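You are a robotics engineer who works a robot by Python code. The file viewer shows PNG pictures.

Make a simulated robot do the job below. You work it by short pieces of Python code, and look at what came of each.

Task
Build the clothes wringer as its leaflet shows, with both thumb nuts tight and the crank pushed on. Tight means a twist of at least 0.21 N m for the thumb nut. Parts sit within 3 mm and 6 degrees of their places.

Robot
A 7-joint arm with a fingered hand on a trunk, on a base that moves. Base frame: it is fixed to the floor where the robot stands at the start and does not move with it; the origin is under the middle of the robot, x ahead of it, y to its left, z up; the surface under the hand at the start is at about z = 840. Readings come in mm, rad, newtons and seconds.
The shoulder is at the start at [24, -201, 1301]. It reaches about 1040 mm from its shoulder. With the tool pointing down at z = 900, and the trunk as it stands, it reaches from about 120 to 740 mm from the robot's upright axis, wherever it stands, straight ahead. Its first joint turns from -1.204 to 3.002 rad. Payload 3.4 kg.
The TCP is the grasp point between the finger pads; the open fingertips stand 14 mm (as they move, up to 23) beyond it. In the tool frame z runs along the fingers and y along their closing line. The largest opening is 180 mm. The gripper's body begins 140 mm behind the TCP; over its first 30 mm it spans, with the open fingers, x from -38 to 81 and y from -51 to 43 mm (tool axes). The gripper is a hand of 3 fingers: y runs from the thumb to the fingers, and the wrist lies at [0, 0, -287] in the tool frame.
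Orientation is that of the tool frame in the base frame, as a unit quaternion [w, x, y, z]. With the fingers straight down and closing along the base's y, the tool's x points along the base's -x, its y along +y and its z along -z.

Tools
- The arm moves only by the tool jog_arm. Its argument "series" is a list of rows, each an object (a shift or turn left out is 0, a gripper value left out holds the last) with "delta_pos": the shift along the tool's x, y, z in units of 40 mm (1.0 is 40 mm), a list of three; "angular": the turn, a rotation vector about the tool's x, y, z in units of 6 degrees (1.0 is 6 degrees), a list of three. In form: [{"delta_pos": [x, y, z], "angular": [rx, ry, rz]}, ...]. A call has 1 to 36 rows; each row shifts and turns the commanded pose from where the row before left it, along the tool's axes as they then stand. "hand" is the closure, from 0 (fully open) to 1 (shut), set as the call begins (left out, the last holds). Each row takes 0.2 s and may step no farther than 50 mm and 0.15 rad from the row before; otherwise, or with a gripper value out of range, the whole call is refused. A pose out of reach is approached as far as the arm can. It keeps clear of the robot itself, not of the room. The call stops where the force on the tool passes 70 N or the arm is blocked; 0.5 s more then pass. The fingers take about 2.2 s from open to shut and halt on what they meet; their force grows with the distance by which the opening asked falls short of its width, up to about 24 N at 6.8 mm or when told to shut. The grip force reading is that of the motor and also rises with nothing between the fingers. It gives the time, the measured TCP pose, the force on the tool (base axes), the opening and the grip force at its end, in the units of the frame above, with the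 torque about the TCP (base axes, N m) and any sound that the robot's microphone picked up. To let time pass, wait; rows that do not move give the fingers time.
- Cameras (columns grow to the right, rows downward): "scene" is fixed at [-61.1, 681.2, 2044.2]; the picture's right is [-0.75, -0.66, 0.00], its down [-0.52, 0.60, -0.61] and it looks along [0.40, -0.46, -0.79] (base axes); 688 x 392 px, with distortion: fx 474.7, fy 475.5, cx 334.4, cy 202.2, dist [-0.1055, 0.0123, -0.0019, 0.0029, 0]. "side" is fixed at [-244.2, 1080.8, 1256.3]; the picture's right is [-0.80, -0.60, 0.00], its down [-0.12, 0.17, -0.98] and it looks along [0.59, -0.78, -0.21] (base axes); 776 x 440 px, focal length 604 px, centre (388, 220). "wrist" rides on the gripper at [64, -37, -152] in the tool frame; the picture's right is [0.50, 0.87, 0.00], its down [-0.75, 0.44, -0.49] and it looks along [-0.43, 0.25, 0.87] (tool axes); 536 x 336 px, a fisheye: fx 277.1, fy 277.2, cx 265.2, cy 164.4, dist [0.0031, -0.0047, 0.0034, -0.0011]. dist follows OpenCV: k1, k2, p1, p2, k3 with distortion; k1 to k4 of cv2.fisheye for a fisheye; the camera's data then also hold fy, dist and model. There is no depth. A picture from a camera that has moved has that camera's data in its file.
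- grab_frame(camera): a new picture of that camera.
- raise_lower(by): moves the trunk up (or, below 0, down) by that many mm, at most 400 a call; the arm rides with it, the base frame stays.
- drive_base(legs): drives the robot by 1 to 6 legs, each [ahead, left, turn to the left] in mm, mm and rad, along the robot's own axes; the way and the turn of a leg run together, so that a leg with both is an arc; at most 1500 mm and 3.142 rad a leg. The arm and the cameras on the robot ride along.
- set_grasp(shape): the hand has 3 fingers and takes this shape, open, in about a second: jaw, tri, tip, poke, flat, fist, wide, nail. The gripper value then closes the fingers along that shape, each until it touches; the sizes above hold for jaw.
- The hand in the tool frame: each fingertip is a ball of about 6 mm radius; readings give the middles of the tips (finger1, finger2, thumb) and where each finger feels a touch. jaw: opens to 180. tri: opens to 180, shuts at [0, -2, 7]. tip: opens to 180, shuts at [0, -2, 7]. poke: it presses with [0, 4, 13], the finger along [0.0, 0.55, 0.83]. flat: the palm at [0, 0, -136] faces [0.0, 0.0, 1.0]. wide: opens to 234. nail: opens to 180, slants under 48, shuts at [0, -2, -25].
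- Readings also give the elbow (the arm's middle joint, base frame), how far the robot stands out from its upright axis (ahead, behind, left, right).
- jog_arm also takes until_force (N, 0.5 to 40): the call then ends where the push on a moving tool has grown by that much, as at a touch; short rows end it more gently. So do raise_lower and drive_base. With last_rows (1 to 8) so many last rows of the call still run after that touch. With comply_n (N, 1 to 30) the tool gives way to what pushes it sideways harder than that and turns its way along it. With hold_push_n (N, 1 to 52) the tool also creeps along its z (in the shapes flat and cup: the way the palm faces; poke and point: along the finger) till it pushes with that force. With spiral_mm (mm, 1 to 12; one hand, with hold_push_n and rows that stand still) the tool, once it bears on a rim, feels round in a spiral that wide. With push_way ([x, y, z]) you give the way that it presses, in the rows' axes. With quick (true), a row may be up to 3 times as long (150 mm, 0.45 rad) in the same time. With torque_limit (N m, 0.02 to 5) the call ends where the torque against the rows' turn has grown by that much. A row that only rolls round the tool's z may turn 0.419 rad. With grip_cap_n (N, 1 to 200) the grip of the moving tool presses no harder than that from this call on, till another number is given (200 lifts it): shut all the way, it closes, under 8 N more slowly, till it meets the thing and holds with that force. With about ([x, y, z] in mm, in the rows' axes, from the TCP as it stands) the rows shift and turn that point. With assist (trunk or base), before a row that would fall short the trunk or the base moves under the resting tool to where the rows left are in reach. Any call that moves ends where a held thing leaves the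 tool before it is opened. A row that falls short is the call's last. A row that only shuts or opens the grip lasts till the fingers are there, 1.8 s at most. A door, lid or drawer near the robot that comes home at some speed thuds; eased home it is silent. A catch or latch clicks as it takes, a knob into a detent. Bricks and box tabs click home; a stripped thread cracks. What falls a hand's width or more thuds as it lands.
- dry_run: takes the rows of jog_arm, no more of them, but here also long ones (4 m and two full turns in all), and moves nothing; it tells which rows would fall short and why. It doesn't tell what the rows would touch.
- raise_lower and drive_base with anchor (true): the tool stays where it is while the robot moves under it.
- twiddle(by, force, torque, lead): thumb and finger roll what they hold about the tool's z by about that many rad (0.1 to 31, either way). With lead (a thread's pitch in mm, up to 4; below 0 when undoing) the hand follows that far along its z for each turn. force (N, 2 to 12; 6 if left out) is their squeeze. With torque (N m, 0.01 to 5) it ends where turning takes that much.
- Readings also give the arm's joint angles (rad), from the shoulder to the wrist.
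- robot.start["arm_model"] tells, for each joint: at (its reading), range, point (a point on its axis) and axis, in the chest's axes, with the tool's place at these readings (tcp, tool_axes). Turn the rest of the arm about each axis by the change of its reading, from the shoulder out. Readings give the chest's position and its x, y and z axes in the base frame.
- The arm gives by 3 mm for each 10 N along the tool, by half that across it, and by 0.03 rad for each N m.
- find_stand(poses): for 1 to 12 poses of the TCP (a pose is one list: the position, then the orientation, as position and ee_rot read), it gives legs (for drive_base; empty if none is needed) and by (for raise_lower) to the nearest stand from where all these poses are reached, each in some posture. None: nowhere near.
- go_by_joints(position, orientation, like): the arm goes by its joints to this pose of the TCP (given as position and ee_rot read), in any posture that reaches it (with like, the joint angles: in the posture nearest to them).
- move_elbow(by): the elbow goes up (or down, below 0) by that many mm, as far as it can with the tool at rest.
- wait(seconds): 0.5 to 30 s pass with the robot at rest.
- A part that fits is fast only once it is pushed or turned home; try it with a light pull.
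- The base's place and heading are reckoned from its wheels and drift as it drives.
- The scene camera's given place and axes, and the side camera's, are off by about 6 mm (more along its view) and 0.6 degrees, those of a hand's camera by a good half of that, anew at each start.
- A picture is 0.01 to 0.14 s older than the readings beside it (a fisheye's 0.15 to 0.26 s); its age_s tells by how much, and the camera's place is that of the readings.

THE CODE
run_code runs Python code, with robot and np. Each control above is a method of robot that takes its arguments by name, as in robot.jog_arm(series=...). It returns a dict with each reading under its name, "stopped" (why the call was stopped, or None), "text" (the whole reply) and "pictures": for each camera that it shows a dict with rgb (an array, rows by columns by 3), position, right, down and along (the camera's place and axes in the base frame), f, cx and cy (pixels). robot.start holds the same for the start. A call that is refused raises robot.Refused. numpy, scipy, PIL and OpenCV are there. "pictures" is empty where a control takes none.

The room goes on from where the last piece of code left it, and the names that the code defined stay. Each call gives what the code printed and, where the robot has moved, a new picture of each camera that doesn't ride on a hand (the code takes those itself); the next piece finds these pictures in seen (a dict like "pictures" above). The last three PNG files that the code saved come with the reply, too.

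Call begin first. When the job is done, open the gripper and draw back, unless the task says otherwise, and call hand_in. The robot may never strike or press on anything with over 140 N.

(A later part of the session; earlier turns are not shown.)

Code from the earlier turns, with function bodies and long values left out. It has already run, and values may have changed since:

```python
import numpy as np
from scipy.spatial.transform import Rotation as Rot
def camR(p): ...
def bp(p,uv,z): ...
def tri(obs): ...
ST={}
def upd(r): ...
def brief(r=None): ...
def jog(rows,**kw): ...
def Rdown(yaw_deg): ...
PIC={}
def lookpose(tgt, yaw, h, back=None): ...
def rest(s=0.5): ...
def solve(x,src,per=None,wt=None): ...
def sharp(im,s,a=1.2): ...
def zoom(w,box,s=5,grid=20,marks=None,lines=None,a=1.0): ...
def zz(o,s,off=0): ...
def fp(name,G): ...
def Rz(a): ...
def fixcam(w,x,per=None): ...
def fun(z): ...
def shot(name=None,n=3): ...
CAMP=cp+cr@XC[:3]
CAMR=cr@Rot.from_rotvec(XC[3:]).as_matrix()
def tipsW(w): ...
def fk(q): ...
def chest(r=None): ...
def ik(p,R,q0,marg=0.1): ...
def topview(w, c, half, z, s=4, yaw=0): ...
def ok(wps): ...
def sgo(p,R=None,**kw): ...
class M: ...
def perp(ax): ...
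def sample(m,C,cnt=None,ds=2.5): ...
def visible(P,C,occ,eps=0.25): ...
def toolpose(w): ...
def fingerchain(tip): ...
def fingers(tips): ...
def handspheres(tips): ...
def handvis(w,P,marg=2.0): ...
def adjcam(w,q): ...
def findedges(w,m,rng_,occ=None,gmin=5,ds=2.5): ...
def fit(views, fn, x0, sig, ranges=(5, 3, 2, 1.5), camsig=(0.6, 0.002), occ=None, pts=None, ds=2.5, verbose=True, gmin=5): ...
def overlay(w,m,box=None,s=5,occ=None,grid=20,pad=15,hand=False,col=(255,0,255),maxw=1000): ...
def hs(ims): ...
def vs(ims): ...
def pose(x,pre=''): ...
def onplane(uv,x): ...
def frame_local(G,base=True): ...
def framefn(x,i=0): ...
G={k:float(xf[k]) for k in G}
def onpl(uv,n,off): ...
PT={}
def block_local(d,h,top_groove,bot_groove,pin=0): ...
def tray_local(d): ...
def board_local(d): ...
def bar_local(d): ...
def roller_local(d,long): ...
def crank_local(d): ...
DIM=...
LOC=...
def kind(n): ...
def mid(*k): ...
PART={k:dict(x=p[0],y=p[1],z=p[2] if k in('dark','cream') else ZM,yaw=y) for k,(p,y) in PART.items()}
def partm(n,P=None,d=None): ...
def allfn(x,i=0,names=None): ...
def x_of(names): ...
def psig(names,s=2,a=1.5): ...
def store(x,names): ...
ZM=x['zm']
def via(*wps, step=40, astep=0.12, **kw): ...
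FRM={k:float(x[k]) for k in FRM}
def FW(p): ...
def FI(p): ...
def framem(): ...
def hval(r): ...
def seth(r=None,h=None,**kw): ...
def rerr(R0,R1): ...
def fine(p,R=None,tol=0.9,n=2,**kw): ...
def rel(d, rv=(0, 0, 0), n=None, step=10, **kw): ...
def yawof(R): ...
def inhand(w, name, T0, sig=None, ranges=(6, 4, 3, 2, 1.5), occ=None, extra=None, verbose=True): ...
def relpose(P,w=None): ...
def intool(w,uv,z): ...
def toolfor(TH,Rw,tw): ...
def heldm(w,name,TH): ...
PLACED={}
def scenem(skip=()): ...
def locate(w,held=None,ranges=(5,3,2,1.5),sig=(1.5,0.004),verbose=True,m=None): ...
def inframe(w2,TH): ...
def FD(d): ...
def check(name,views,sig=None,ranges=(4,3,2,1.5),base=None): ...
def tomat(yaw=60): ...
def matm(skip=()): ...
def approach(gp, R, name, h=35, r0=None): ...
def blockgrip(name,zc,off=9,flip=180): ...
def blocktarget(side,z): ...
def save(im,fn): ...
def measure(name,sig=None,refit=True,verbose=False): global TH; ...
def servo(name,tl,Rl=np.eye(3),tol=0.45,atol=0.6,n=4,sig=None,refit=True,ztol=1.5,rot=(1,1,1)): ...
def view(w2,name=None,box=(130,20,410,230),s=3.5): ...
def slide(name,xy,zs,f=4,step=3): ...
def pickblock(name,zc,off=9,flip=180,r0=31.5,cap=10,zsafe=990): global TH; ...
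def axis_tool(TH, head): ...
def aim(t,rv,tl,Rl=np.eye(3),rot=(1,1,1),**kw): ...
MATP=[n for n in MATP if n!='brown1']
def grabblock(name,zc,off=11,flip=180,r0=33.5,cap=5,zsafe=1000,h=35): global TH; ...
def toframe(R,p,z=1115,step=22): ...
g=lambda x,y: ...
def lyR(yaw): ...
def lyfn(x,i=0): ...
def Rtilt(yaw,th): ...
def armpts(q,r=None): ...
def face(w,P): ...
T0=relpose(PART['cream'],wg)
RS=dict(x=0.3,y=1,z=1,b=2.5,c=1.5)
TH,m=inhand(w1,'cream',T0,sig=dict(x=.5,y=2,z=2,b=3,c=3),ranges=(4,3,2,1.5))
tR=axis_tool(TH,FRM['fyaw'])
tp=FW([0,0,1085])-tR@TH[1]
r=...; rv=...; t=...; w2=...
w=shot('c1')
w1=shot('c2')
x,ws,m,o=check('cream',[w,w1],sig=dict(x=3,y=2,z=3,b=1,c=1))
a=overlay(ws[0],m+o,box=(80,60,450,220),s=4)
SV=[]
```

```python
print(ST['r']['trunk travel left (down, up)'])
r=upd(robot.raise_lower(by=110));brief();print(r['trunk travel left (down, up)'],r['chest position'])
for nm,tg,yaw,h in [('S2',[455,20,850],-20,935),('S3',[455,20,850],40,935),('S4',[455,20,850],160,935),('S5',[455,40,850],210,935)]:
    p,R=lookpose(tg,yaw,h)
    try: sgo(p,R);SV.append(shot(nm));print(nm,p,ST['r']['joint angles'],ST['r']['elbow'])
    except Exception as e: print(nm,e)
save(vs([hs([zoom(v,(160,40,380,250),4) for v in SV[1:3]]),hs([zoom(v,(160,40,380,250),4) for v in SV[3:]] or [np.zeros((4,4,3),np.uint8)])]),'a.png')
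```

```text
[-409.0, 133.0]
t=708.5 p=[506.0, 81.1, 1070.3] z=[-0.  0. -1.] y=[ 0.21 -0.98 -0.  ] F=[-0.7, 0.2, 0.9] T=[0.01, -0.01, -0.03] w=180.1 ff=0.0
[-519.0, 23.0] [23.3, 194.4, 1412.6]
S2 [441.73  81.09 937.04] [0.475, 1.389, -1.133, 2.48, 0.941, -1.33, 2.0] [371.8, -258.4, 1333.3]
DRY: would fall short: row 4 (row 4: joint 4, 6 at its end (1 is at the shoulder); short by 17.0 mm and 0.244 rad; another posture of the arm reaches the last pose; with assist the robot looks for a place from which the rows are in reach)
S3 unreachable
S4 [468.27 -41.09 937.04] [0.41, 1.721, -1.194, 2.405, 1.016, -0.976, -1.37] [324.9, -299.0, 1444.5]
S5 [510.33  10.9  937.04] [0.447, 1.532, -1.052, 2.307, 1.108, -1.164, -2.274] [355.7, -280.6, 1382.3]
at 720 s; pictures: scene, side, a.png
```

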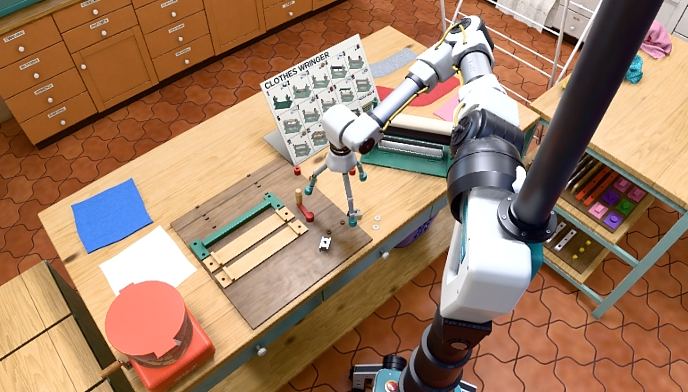

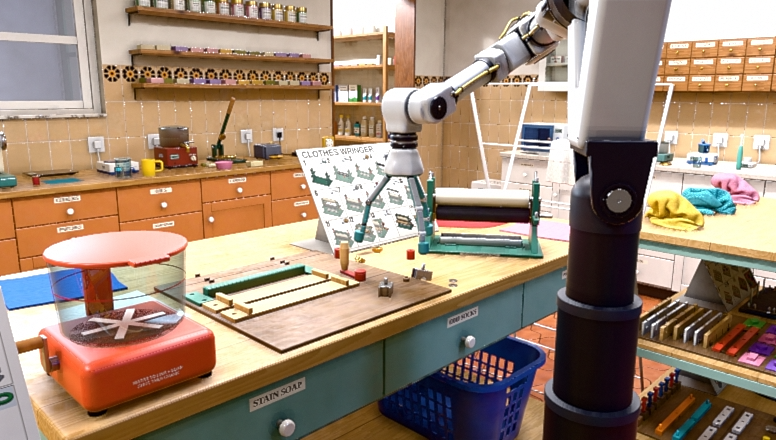

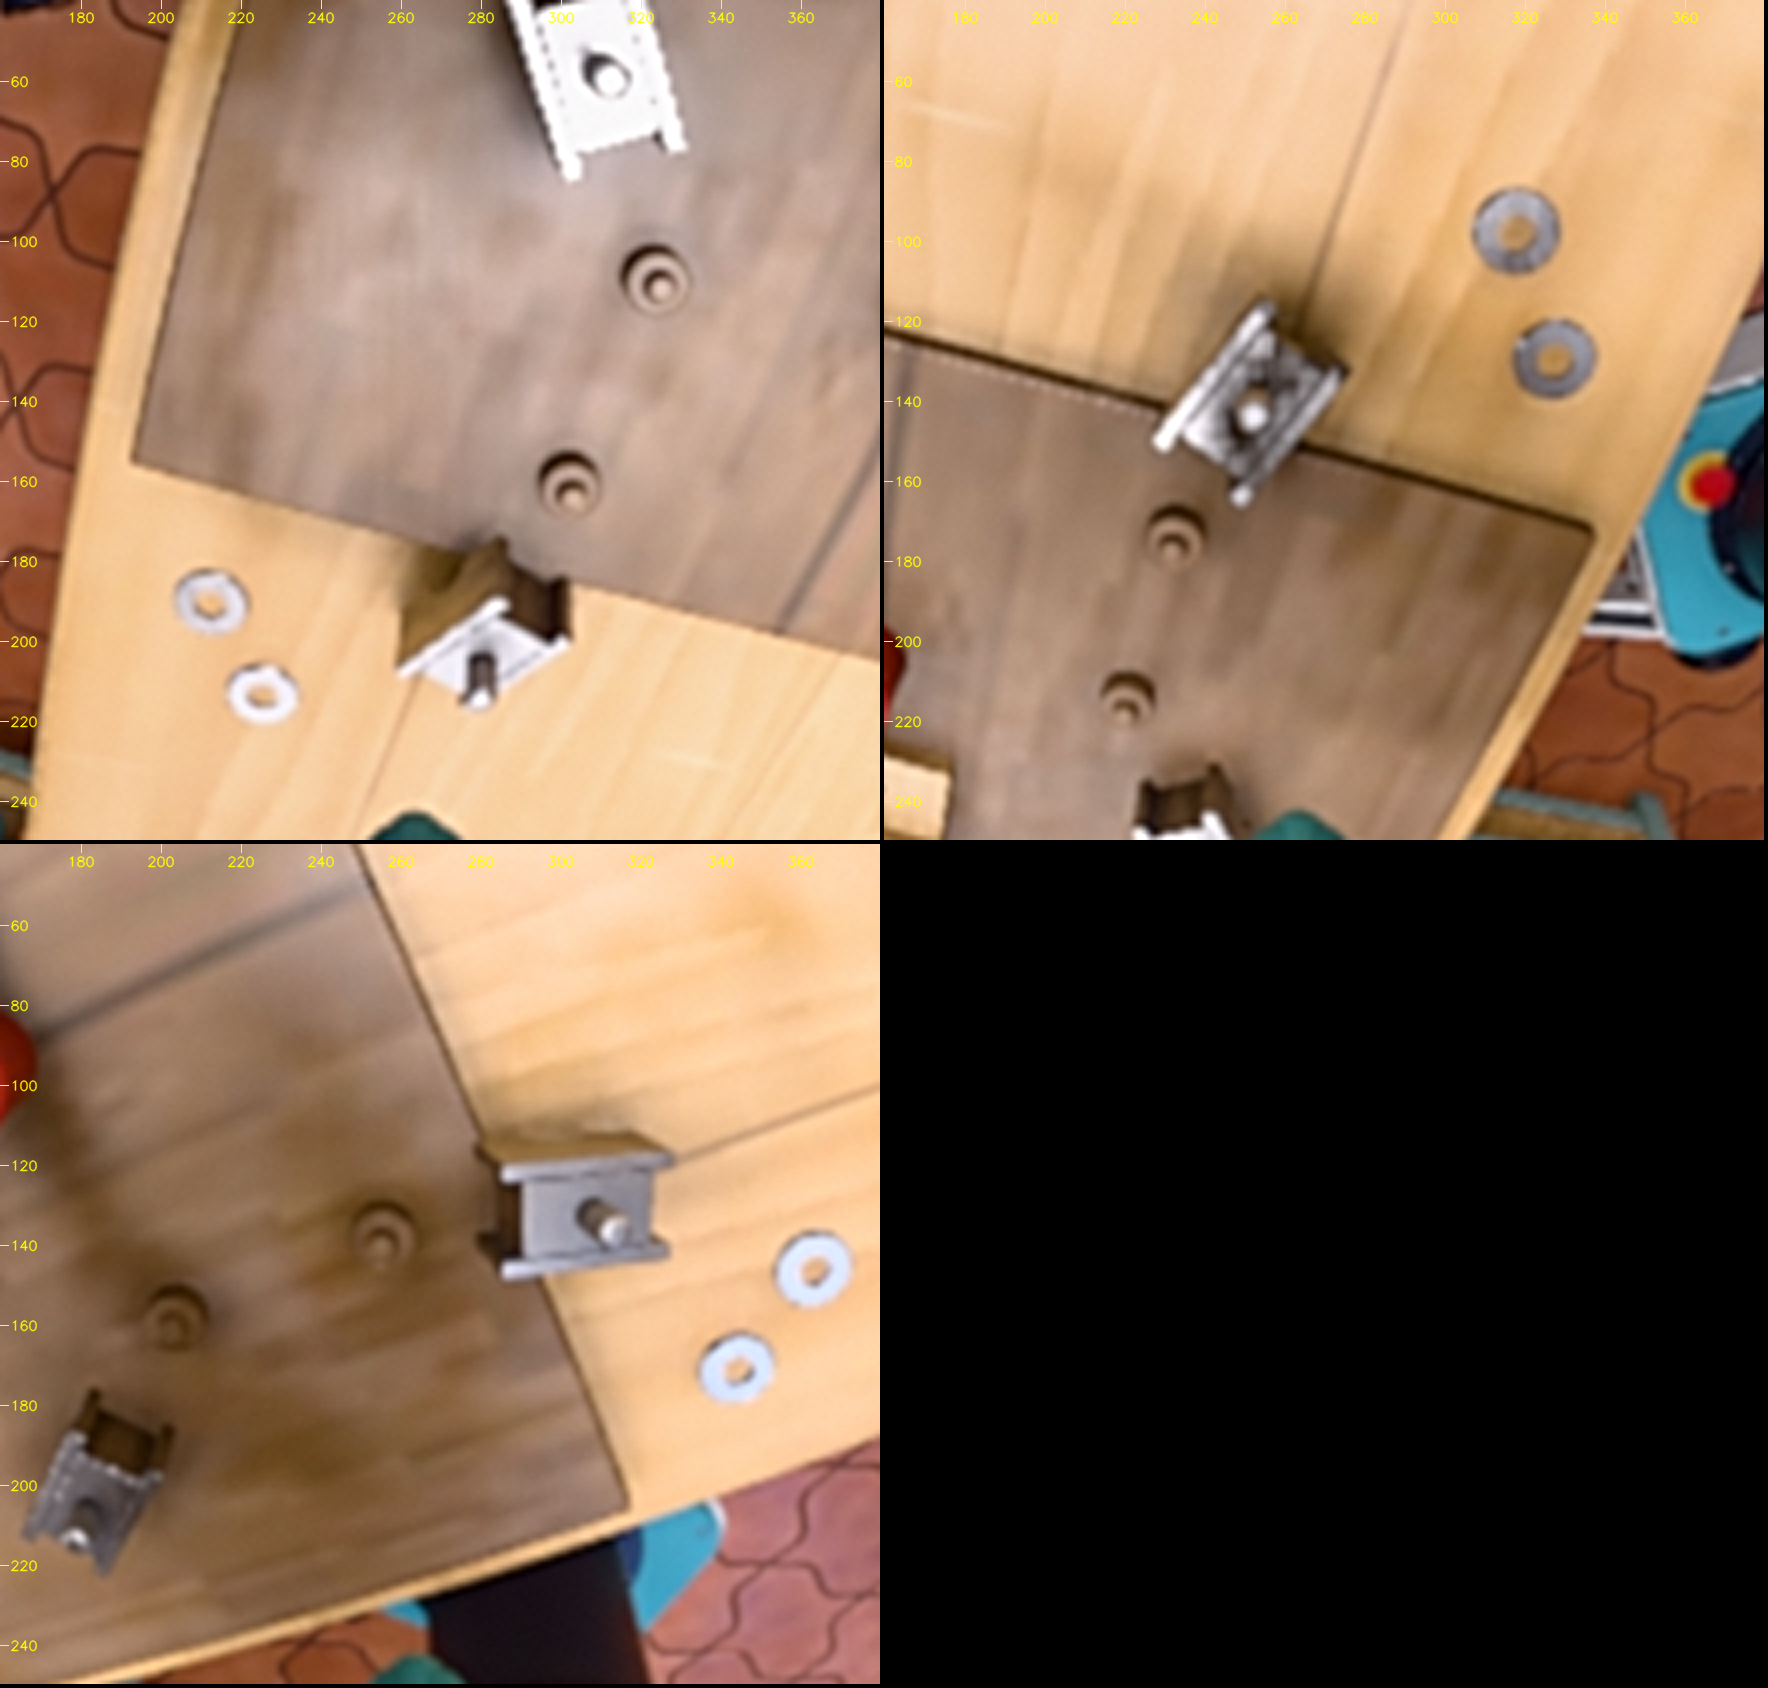

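```python
f1=zz((130,30),3.3);f4=zz((160,40),4)
Z={'S1':lambda x,y:f1(x,y-644),'S2':f4,'S4':lambda x,y:f4(x-884,y),'S5':lambda x,y:f4(x,y-844)}
for nm,ob in dict(mw=dict(S1=(543,1108),S2=(495,597),S4=(1243,507),S5=(502,1280)),mo=dict(S1=(623,1086),S2=(572,643),S4=(1153,443),S5=(502,1165)),fw=dict(S1=(571,1191),S2=(396,673),S4=(1348,372),S5=(668,1253)),fo=dict(S1=(639,1167),S4=(1262,300),S5=(675,1155)),p2=dict(S1=(608,1168),S2=(481,703),S4=(1253,416),S5=(614,1230)),
  wa=dict(S1=(473,1242),S2=(211,602),S4=(1555,359),S5=(737,1368)),wb=dict(S1=(559,1255),S2=(263,694),S4=(1517,231),S5=(814,1270)),p1=dict(S1=(208,880),S2=(611,78),S5=(76,1537))).items():
    X,e=tri([(PIC[k],Z[k](*v)) for k,v in ob.items()]);PT[nm]=X;print(nm,X,e)
c=[bp(PIC['S1'],Z['S1'](*p),ZM+20) for p in[(153,811),(295,836),(282,925),(143,897)]];v=c[1]+c[2]-c[0]-c[3]
PART['cap1']=dict(x=PT['p1'][0],y=PT['p1'][1],z=ZM,yaw=np.degrees(np.arctan2(v[1],v[0]))-90)
v=mid('mw','mo')-mid('fw','fo');c=mid('mw','mo','fw','fo')
PART['cap2']=dict(x=c[0]+1,y=c[1]+2,z=c[2]-20,yaw=np.degrees(np.arctan2(v[1],v[0]))-90,rx=np.degrees(np.arctan2(v[2],np.hypot(v[0],v[1]))),ry=0);print(PART['cap1'],PART['cap2'])
x0=dict(DIM,**{'a'+k:v for k,v in PART['cap1'].items()},**{'b_'+k:v for k,v in PART['cap2'].items()})
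fn=lambda x,i:LOC['cap'](x).tf(*pose(x,'a'))+LOC['cap'](x).tf(*pose(x,'b_'))
x,ws=fit(SV,fn,x0,dict(ax=2,ay=2,ayaw=3,b_x=2,b_y=2,b_z=2,b_yaw=3,b_rx=3,b_ry=3,h3=2,cpin=2,cpr=.5),ds=1.5,ranges=(4,3,2,1.5))
for k in('h3','cpin','cpr'):DIM[k]=x[k]
PART['cap1']={k:x['a'+k] for k in PART['cap1']};PART['cap2']={k:x['b_'+k] for k in PART['cap2']}
save(vs([hs([overlay(v,partm(n),s=5,pad=8) for v in ws]) for n in('cap1','cap2')]),'a.png')
```

```text
mw [471.36  10.92 872.48] [2.8, 2.0, 0.5, 1.9]
mo [493.41  -1.48 871.06] [1.8, 1.2, 0.2, 1.0]
fw [453.01 -22.64 864.14] [1.5, 1.4, 0.8, 0.9]
fo [473.81 -34.29 861.02] [1.2, 0.9, 2.2]
p2 [472.79 -15.59 880.23] [2.3, 1.6, 0.2, 1.4]
wa [401.44 -25.46 841.41] [1.5, 0.8, 0.3, 1.3]
wb [418.48 -54.94 841.71] [1.7, 0.8, 0.5, 1.6]
p1 [467.84 132.01 883.89] [1.5, 0.9, 0.9]
{'x': np.float64(467.8399960336666), 'y': np.float64(132.00893227458883), 'z': np.float64(849.7743620388777), 'yaw': np.float64(-151.49069316961518)} {'x': np.float64(473.8957686045527), 'y': np.float64(-9.871402020685007), 'z': np.float64(847.1744629300332), 'yaw': np.float64(-29.750507998506137), 'rx': np.float64(13.51741605815649), 'ry': 0}
fit ax=467.56(0.33) ay=132.04(0.33) ayaw=-151.56(0.20) b_x=473.75(0.33) b_y=-7.19(0.34) b_z=846.73(0.32) b_yaw=-28.91(0.19) b_rx=12.95(0.33) b_ry=4.68(0.28) h3=21.34(0.19) cpin=14.08(0.24) cpr=3.78(0.07) | n=1986 med=0.27
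at 720 s; pictures: a.png
```

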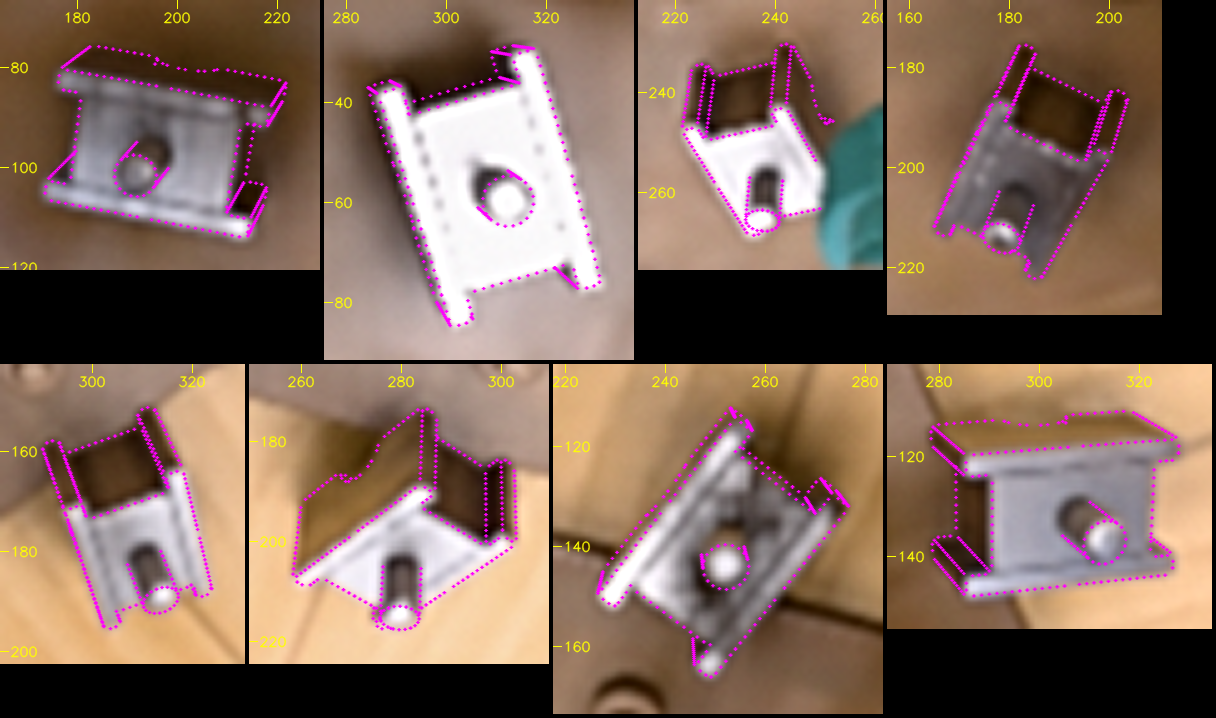

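```python
ZT=840.0
MATP+=['cap1','cap2']
sgo([520,60,965],Rdown(120));sgo([500,120,950],Rdown(28.4))
PART['cap1']['yaw']+=360
a=grabblock('cap1',13.5,off=10,r0=32.5,zsafe=940,h=40);save(a,'a.png')
```

```text
fit  | n=1517 med=0.23
fit x=468.01(0.09) y=132.44(0.09) yaw=208.70(0.30) | n=214 med=0.25
way [  1.56  -0.21 -41.16] turn [-0.17 -0.43  0.02]
t=738.1 p=[477.7, 135.6, 870.0] z=[ 0.01  0.   -1.  ] y=[0.88 0.48 0.01] F=[1.0, -0.1, -0.1] T=[0.02, 0.01, -0.05] w=27.9 ff=5.4 {'mean force': [-0.06, 0.17, 0.11], 'touch': [[3.5, 1.0, 5.4], [-7.6, 1.3, 5.8], [0.9, -24.9, 7.6]], "joints allow a turn about the tool's z of": [2.793, -4.189]}
[[4.0, 5.2, 6.2], [-8.1, 4.9, 4.9], [-0.2, -28.6, 7.1]]
fit x=-1.02(0.54) y=-1.08(0.22) z=-0.41(0.90) a=0.12(0.40) b=-0.00(0.49) c=-2.24(0.45) | n=68 med=0.69
fit x=0.04(0.96) y=-0.96(0.36) z=-0.05(0.66) a=0.40(0.85) b=-0.37(1.75) c=0.75(0.45) | n=76 med=0.65
[  0.11 -14.42  19.83] [[4.1, 4.5, 6.3], [-8.9, 5.1, 4.9], [-0.2, -28.6, 7.1]] [[3.3, 1.0, 5.8], [-9.3, 0.3, 4.8], [0.1, -25.1, 8.0]] 5.3 28.7
fit x=-0.52(0.82) y=-0.17(0.39) z=-0.13(0.66) a=0.94(0.88) b=-0.63(1.62) c=-0.16(0.43) | n=77 med=0.52
[ -0.4  -14.59  19.69] [[4.1, 4.5, 6.3], [-9.4, 4.5, 5.4], [-0.2, -28.6, 7.1]] [[4.2, 0.7, 6.5], [-9.8, 0.3, 5.9], [0.3, -24.7, 7.3]] 4.7 28.7
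fit x=-0.30(0.73) y=-0.44(0.39) z=-0.09(0.65) a=0.93(0.86) b=-0.68(1.47) c=0.03(0.40) | n=72 med=0.40
[ -0.7  -15.03  19.6 ] [[4.1, 4.5, 6.3], [-9.4, 4.5, 5.4], [-0.2, -28.6, 7.1]] [[3.4, 0.6, 6.7], [-8.1, 0.5, 6.1], [-0.2, -25.2, 7.1]] 5.1 28.7
at 750 s; pictures: scene, side, a.png
```

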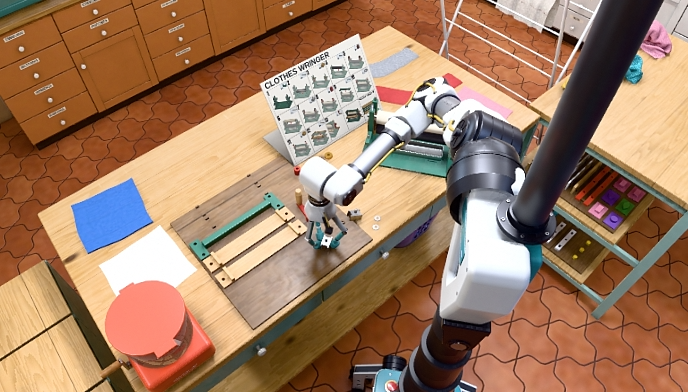

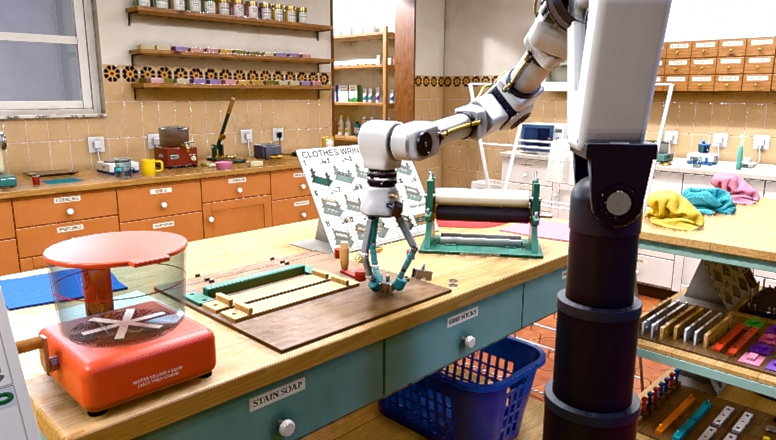

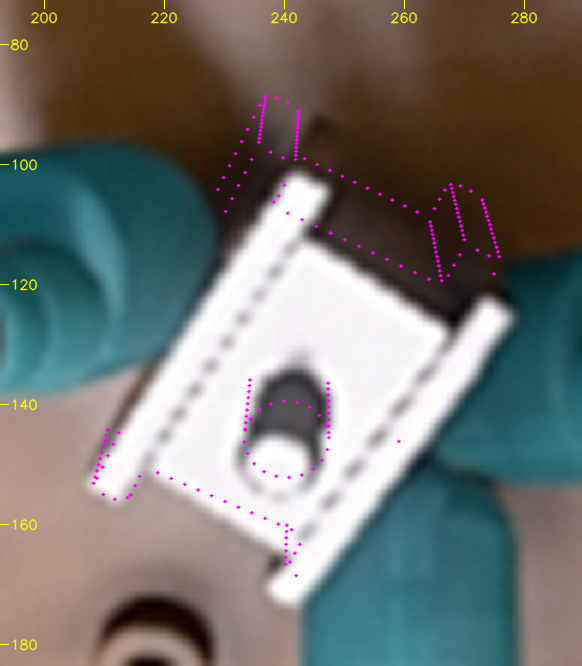

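```python
def handvis(w,P,marg=2.0):
    if 'tips' not in w: return np.ones(len(P),bool)
    S=handspheres(w['tips']);c=(S[:,:3]-CAMP)@CAMR;dist=np.linalg.norm(c,axis=1);rr=S[:,3]+marg*dist/277
    q=(P-w['position'])@camR(w);dq=np.linalg.norm(q,axis=1);q=q/dq[:,None]
    al=q@c.T;disc=rr[None]**2-(dist[None]**2-al**2)
    entry=al-np.sqrt(np.maximum(S[None,:,3]**2-(dist[None]**2-al**2),0))
    return ~((disc>0)&(dq[:,None]>entry+4)).any(1)
def inhand(w,name,T0,sig=None,ranges=(6,4,3,2,1.5),occ=None,pts=None,verbose=True):
    views=w if isinstance(w,list) else [w]
    def T(x): return Rot.from_rotvec(np.radians([x['a'],x['b'],x['c']])).as_matrix()@T0[0],T0[1]+[x['x'],x['y'],x['z']]
    def W(x,i): p,R=toolpose(views[i]);Rt,t=T(x);return R@Rt,p+R@t
    fn=lambda x,i:LOC[kind(name)](DIM).tf(*W(x,i))
    pp=[(0,(lambda x,q=np.array(q,float):W(x,0)[0]@q+W(x,0)[1]),uv) for q,uv in pts] if pts else None
    x,_=fit(views,fn,dict(x=0,y=0,z=0,a=0,b=0,c=0),sig or dict(x=3,y=3,z=1.5,a=2,b=2,c=3),ranges=ranges,camsig=None,ds=1.5 if kind(name) in('cap','brass','brown','spring','nut','washer') else 2,verbose=verbose,occ=occ,pts=pp)
    return T(x),fn(x,0)
w=PIC['g2'];f=zz((193,73),6);h=DIM['h3'];hx,hl=DIM['hx'],DIM['hl']
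T0=(np.array([[0,-1,0],[-1,0,0],[0,0,-1.]]),np.array([-1,-12,20.3]))
TH,m=inhand(w,'cap',T0,sig=dict(x=3,y=3,z=.7,a=3,b=3,c=4),ranges=(2,1.5),pts=[((hx,-hl,h),f(291,170)),((-hx,-hl,h),f(515,314)),((-hx,hl,h),f(295,608)),((hx,hl,h),f(88,487)),((0,0,h+14),f(279,465))]);print(TH)
rest(2);w=shot('g2');TH,m=inhand(w,'cap',TH,sig=dict(x=1,y=1,z=.5,a=2,b=2,c=2),ranges=(2,1.5));print(TH[1],ST['r']['fingertips'],ST['r']['mean force'])
save(overlay(w,m,s=6),'a.png')
```

```text
fit x=-1.42(0.31) y=0.25(0.17) z=-0.13(0.44) a=-1.60(0.39) b=0.10(0.46) c=4.38(0.20) | n=145 med=0.30
(array([[ 0.08, -1.  , -0.  ],
       [-1.  , -0.08, -0.03],
       [ 0.03,  0.  , -1.  ]]), array([ -2.42, -11.75,  20.17]))
fit x=0.20(0.34) y=0.18(0.20) z=0.08(0.41) a=-0.33(0.47) b=0.59(0.63) c=0.12(0.28) | n=146 med=0.24
[ -2.23 -11.58  20.24] [[4.1, 4.5, 6.3], [-9.4, 4.5, 5.4], [-0.2, -28.6, 7.1]] [-0.1, 0.14, -1.18]
at 752 s; pictures: scene, side, a.png
```

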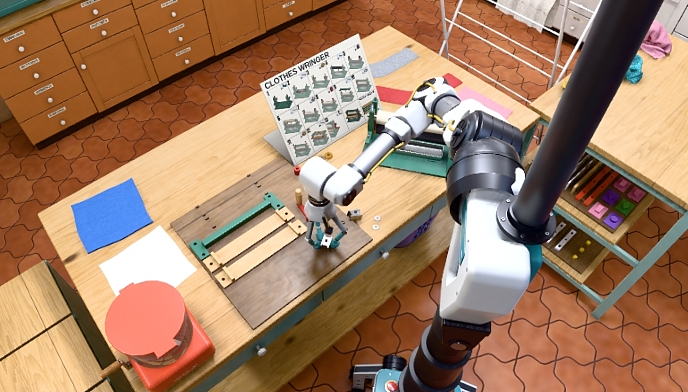

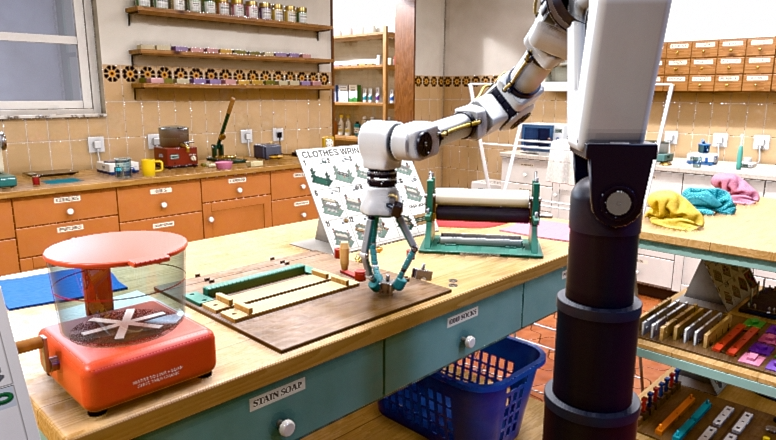

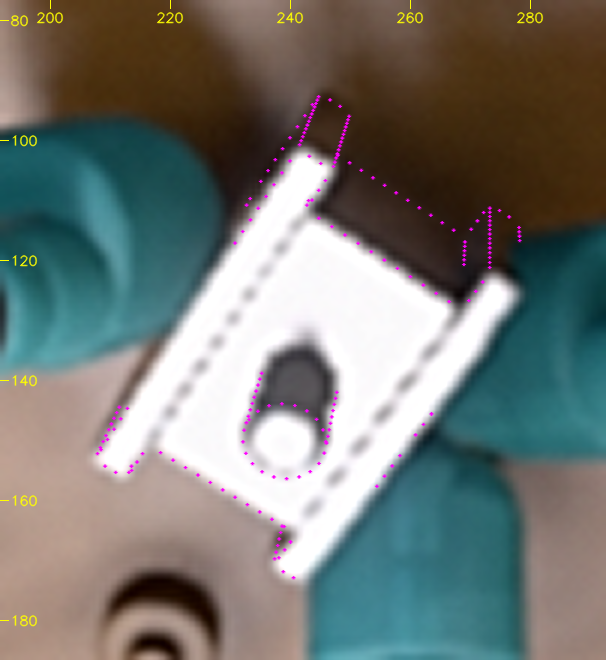

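```python
MATP.remove('cap1')
tp,tR=toolfor(TH,Rz(FRM['fyaw']),FW([-138,0,G['zl']+8]));print(tp,yawof(tR))
via((ST['p']+[10,0,30],None),([520,60,940],None),([580,-100,1000],tR),([600,-170,1092],tR),([tp[0],tp[1],1092],tR),step=18,astep=0.06)
fine(tp,tR);print(ST['r']['fingertips'])
w2=servo('cap',[-138,0,G['zt']+4],tol=0.55,atol=0.9,sig=dict(x=1,y=1,z=.4,a=2,b=2,c=2))
save(view(w2,'cap',(160,30,360,210),4),'a.png')
```

```text
[ 641.06 -277.81 1079.74] 31.50146161600524
[[4.1, 4.5, 6.3], [-10.1, 4.8, 6.2], [-0.2, -28.6, 7.1]]
  at [-137.02    0.62 1060.27] turn left [2.1  0.84 0.43] TH [ -1.63 -11.86  20.15] F [0.2, -0.4, -0.38]
  at [-138.64   -0.75 1030.85] turn left [ 0.61 -0.29 -0.33] TH [ -1.43 -11.68  20.21] F [-0.21, 0.14, -1.22]
  at [-138.9     0.16 1031.68] turn left [ 0.65 -0.55 -0.39] TH [ -1.45 -11.56  20.33] F [-0.08, -0.03, -1.42]
  at [-137.39   -0.07 1031.6 ] turn left [ 0.85  0.22 -0.34] TH [ -1.32 -11.84  20.37] F [-0.23, -0.44, -1.39]
  at [-136.95   -0.31 1031.64] turn left [ 0.88  0.49 -0.31] TH [ -1.32 -11.94  20.38] F [-0.05, -0.07, -1.23]
at 766 s; pictures: scene, side, a.png
```

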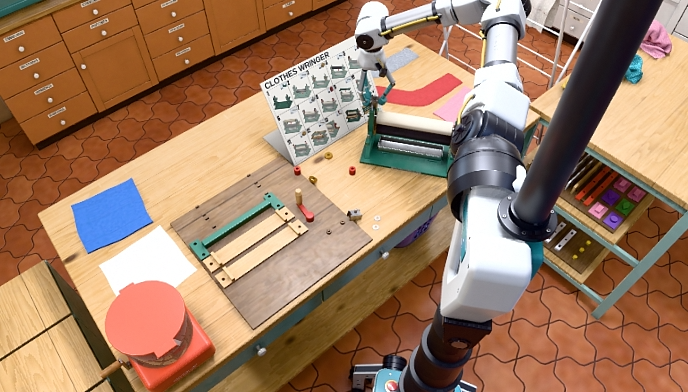

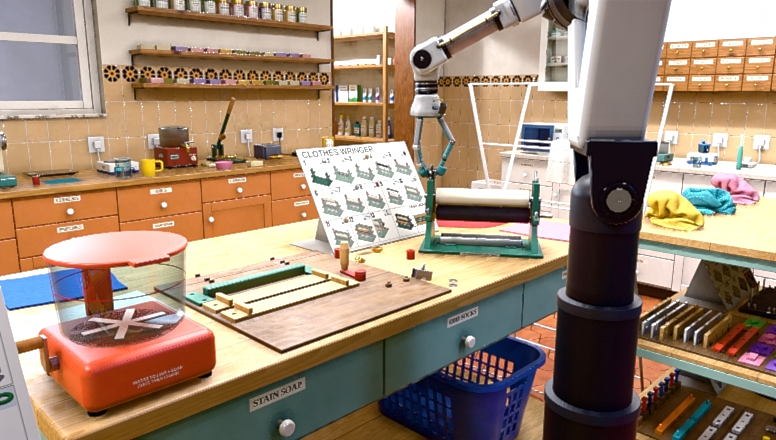

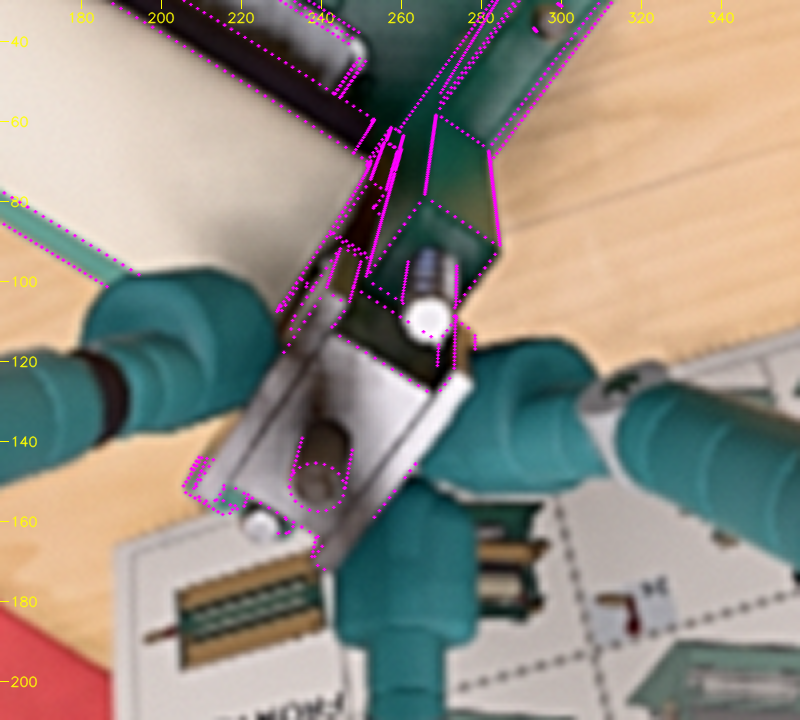

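```python
w3=slide('cap',(-138.2,0),[1016,1003,990],step=1.5,f=2.5);brief()
save(view(w3,'cap',(160,30,360,210),4),'a.png')
```

```text
z 1016 -> [-137.8     0.7  1016.78] [-0.87 -0.44  0.47] F [-0.17, -0.09, -1.42] 
  z 1003 -> [-138.64   -0.12 1003.47] [-0.54 -0.19 -0.17] F [0.29, -0.44, -1.64] 
  z 990 -> [-138.4    -0.19  996.57] [-0.9  -0.98 -0.02] F [1.04, -0.52, -0.63] STOP
t=775.0 p=[642.0, -278.1, 1016.3] z=[ 0.01 -0.05 -1.  ] y=[ 0.85  0.53 -0.02] F=[1.4, -0.3, -0.4] T=[0.0, 0.04, 0.0] w=26.9 ff=4.6 {'mean force': [1.04, -0.52, -0.63], 'touch': [[4.2, 0.6, 7.4], [-9.6, -0.6, 6.8], [0.1, -25.6, 8.5]]}
at 775 s; pictures: scene, side, a.png
```

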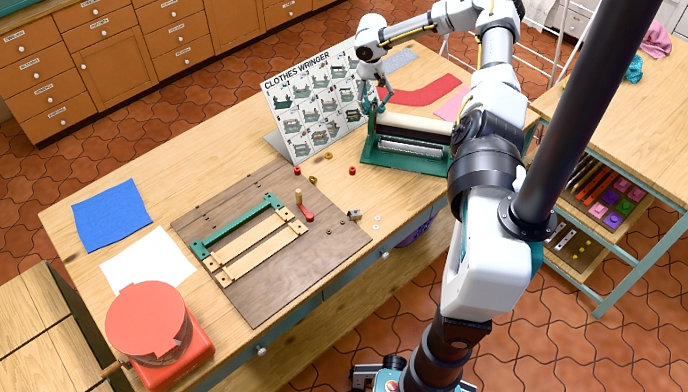

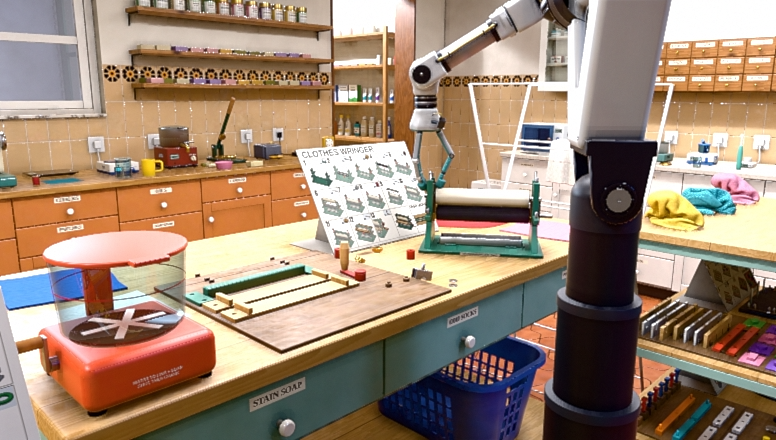

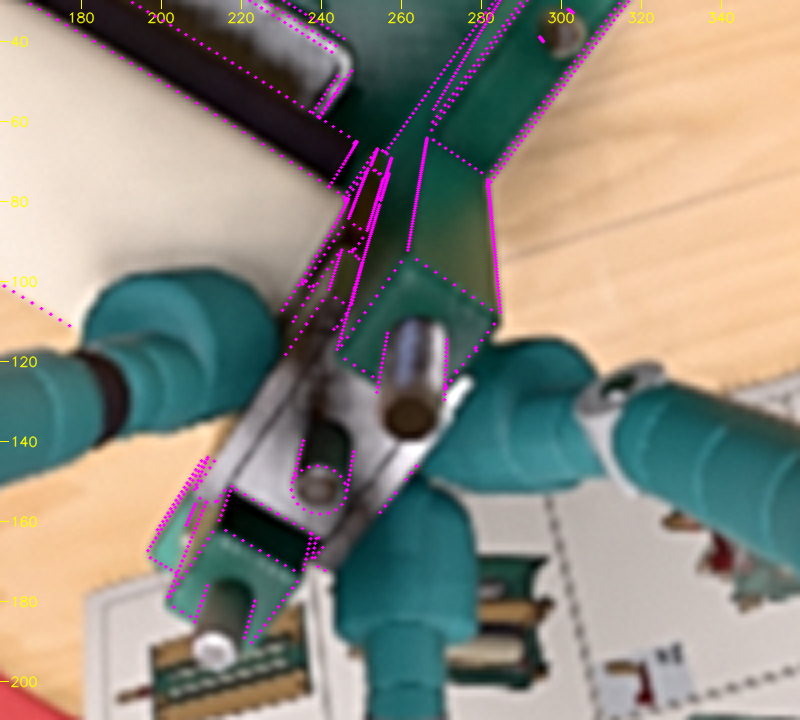

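```python
rel([0,0,1]);seth(34);rel([0,0,25],step=10);w=shot('c1');rel([0,0,55],step=20);seth(h=0)
sgo(FW([-70,0,1100]),Rdown(87));w1=shot('c2')
PLACED['cap1']=(np.eye(3),np.array([-138,0,982.]))
x,ws,m,o=check('cap1',[w,w1],sig=dict(x=2,y=1,z=3,a=2,b=2,c=2));PLACED['cap1']=(np.eye(3),np.array([x['x'],x['y'],x['z']]))
a=hs([overlay(ws[0],m+o,box=(200,60,330,190),s=4),overlay(ws[1],m+o,box=(200,110,330,240),s=4)])
def tiltgrip(P,zc,off):
    Rp,t=pose(P);R=np.array([np.cross(Rp[:,0],-Rp[:,2]),Rp[:,0],-Rp[:,2]]).T;return t+Rp[:,2]*(zc+7)+R[:,1]*off,R
gp,R=tiltgrip(PART['cap2'],13,8.5)
via(([570,-170,1100],Rdown(0)),([540,-60,1000],Rdown(-29)));seth(32)
fine(gp-R[:,2]*40,R);w=shot('a_cap2');print(ST['r']['joint angles'],ST['r']['elbow'])
x,_=fit([w],lambda x,i:partm('cap2',x),PART['cap2'],dict(x=2,y=2,z=.7,yaw=1),camsig=None,ds=1.5,ranges=(4,3,2,1.5))
gp,R=tiltgrip(x,13,8.5);p,Rt=toolpose(w);d=gp-p;e=rerr(Rt,R);print(d,np.degrees(e));PC=x
save(hs([a,overlay(w,partm('cap2',x),box=(200,60,330,190),s=4)]),'a.png')
```

```text
fit x=-136.85(0.19) y=-0.15(0.28) z=982.89(0.33) a=0.48(0.66) b=-1.90(0.46) c=1.69(0.48) | n=215 med=0.33
[0.187, 1.763, -1.164, 2.286, 0.958, -0.501, 1.894] [327.6, -296.2, 1459.7]
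fit x=473.46(0.08) y=-8.30(0.11) z=846.85(0.57) yaw=-28.87(0.26) | n=228 med=0.46
[  1.74   9.29 -38.7 ] [-0.46 -0.08  0.14]
at 799 s; pictures: scene, side, a.png
```

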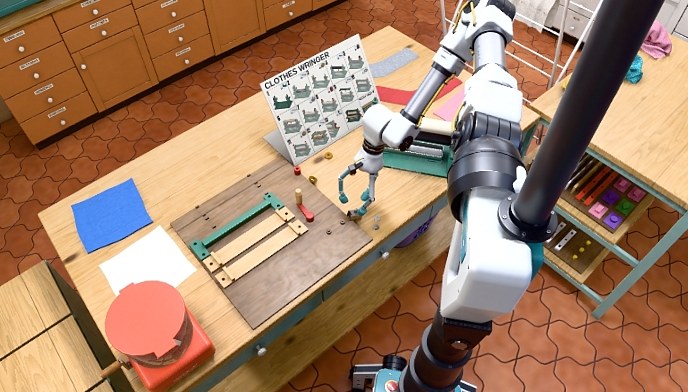

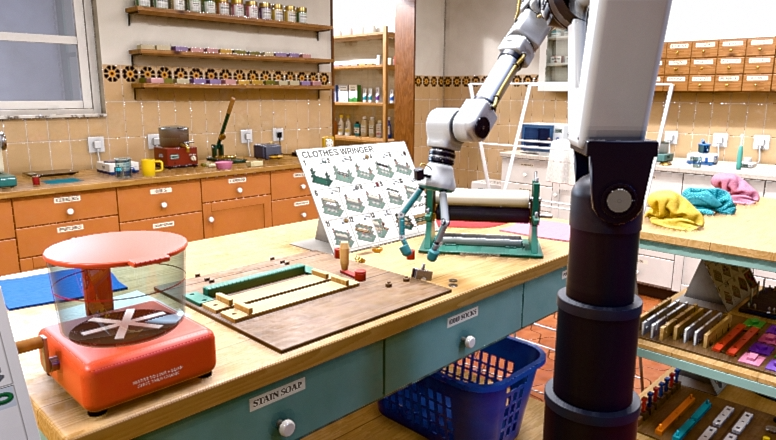

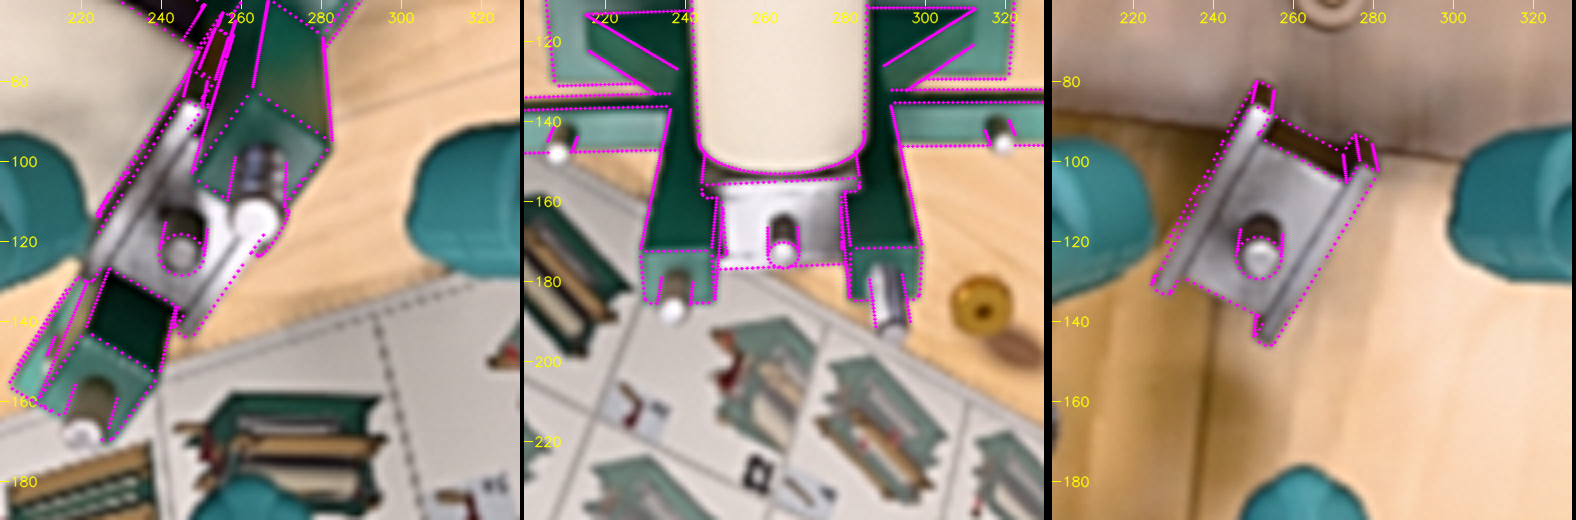

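```python
r=rel(d,e,step=5,until_force=3);brief()
assert not r['stopped']
r=jog([{}]*12,hand=1.0,grip_cap_n=5);brief();print(r['fingertips'])
w=shot('g');T0=relpose(PC,w);tc=ST['r']['touch'];T0=(T0[0],np.array([T0[1][0],(tc[0][1]+tc[1][1])/4+tc[2][1]/2,T0[1][2]]))
TH,m=inhand(w,'cap',T0,sig=dict(x=2,y=2,z=.7,a=3,b=3,c=5),ranges=(6,4,3,2,1.5));a=overlay(w,m,s=5)
rel([0,0,10],step=5)
for i in range(2):
    rest(3);w=shot('g2');TH,m=inhand(w,'cap',TH,sig=dict(x=2,y=2,z=.7,a=3,b=3,c=3),ranges=(3,2,1.5));print(TH[1],ST['r']['fingertips'],ST['r']['mean force'])
save(hs([a,overlay(w,m,s=5)]),'a.png')
```

```text
t=800.7 p=[479.9, -14.6, 866.4] z=[ 0.04  0.24 -0.97] y=[ 0.87 -0.48 -0.08] F=[-0.4, -0.3, -0.6] T=[0.01, 0.0, -0.01] w=52.3 ff=0.0 {"joints allow a turn about the tool's z of": [1.047, -6.283]}
t=803.8 p=[480.0, -14.7, 866.3] z=[ 0.04  0.23 -0.97] y=[ 0.87 -0.48 -0.08] F=[0.9, -0.5, -0.3] T=[-0.02, -0.01, -0.01] w=31.6 ff=4.9 {'mean force': [0.08, -0.2, -0.01], 'touch': [[13.3, 3.7, 6.1], [-12.2, 3.6, 6.1], [0.0, -22.4, 6.6]], "joints allow a turn about the tool's z of": [1.047, -6.283]}
[[13.2, 8.3, 6.5], [-12.1, 7.9, 5.9], [-0.3, -26.1, 7.4]]
fit x=1.03(0.28) y=0.09(0.18) z=0.36(0.48) a=0.95(0.46) b=1.11(0.52) c=0.30(0.31) | n=168 med=0.30
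fit x=0.05(0.34) y=-0.40(0.21) z=0.29(0.52) a=0.76(0.50) b=-0.10(0.60) c=-0.38(0.32) | n=158 med=0.35
[-0.24 -9.21 19.43] [[13.2, 8.3, 6.5], [-12.1, 7.9, 5.9], [-0.3, -26.1, 7.4]] [0.05, 0.1, -1.47]
fit x=-0.07(0.34) y=-0.01(0.21) z=0.26(0.52) a=0.15(0.49) b=0.04(0.60) c=0.00(0.32) | n=162 med=0.30
[-0.31 -9.22 19.69] [[13.2, 8.3, 6.5], [-12.1, 7.9, 5.9], [-0.3, -26.1, 7.4]] [-0.33, 0.01, -0.91]
at 812 s; pictures: scene, side, a.png
```

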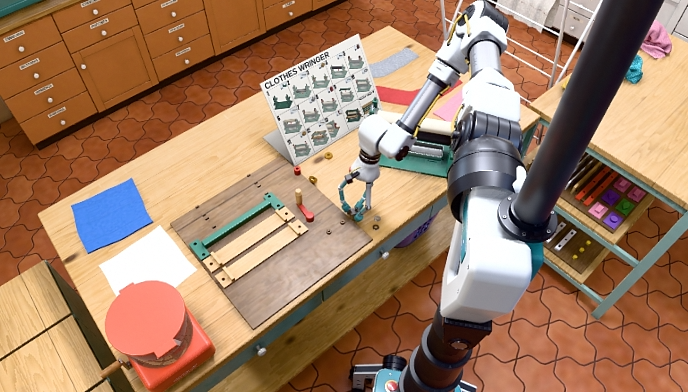

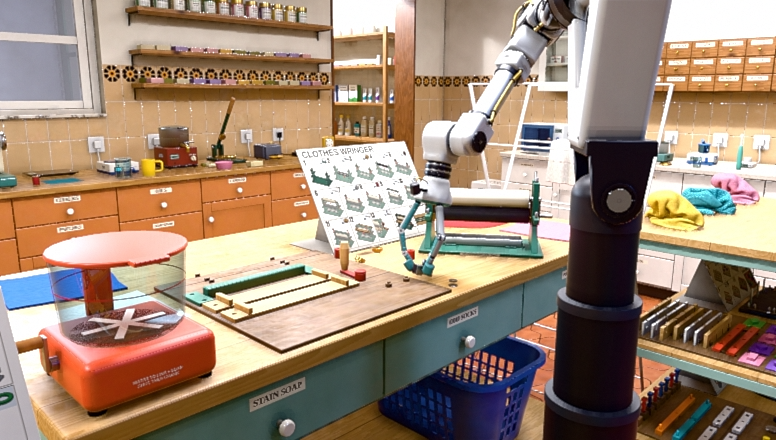

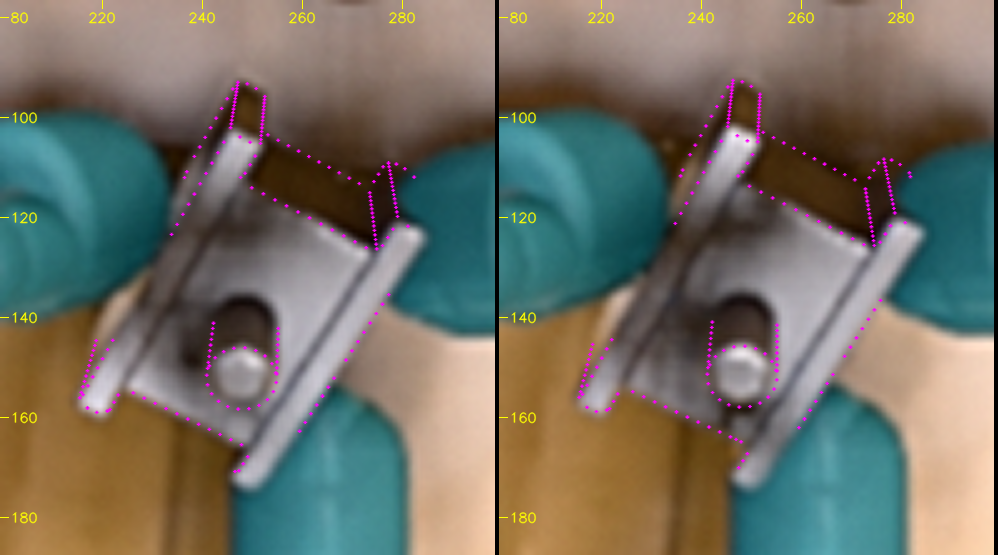

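```python
MATP.remove('cap2');TH=(TH[0]@Rz(180),TH[1])
tp,tR=toolfor(TH,Rz(FRM['fyaw']),FW([138,0,G['zl']+8]));print(tp,yawof(tR))
via((ST['p']+[10,-5,25],None),([540,-80,940],Rdown(0)),([540,-170,1092],tR),([500,-280,1092],tR),([tp[0],tp[1],1092],tR),step=18,astep=0.06)
fine(tp,tR);print(ST['r']['fingertips'],ST['r']['joint angles'])
w2=servo('cap',[138,0,G['zt']+4],tol=0.7,atol=1.2,sig=dict(x=1,y=1,z=.4,a=2,b=2,c=2),n=3)
save(view(w2,'cap',(160,30,360,210),4),'a.png')
```

```text
[ 393.32 -407.25 1079.92] 26.81036731293739
[[14.0, 8.2, 6.1], [-12.1, 7.9, 5.9], [-0.3, -26.1, 7.4]] [0.7, 2.41, -1.583, 2.023, 1.998, -0.737, -0.515]
  at [ 138.13   -0.57 1058.84] turn left [ 0.38 -1.05  0.79] TH [-0.43 -9.09 19.71] F [-0.06, 0.17, -1.12]
  at [ 137.65    0.1  1032.32] turn left [-0.47 -1.38  1.51] TH [-0.57 -9.08 19.66] F [-0.34, 0.01, -1.41]
  at [ 138.07   -0.18 1031.75] turn left [-0.42 -0.56 -0.32] TH [-0.68 -8.94 19.65] F [-0.1, 0.14, -1.0]
at 828 s; pictures: scene, side, a.png
```

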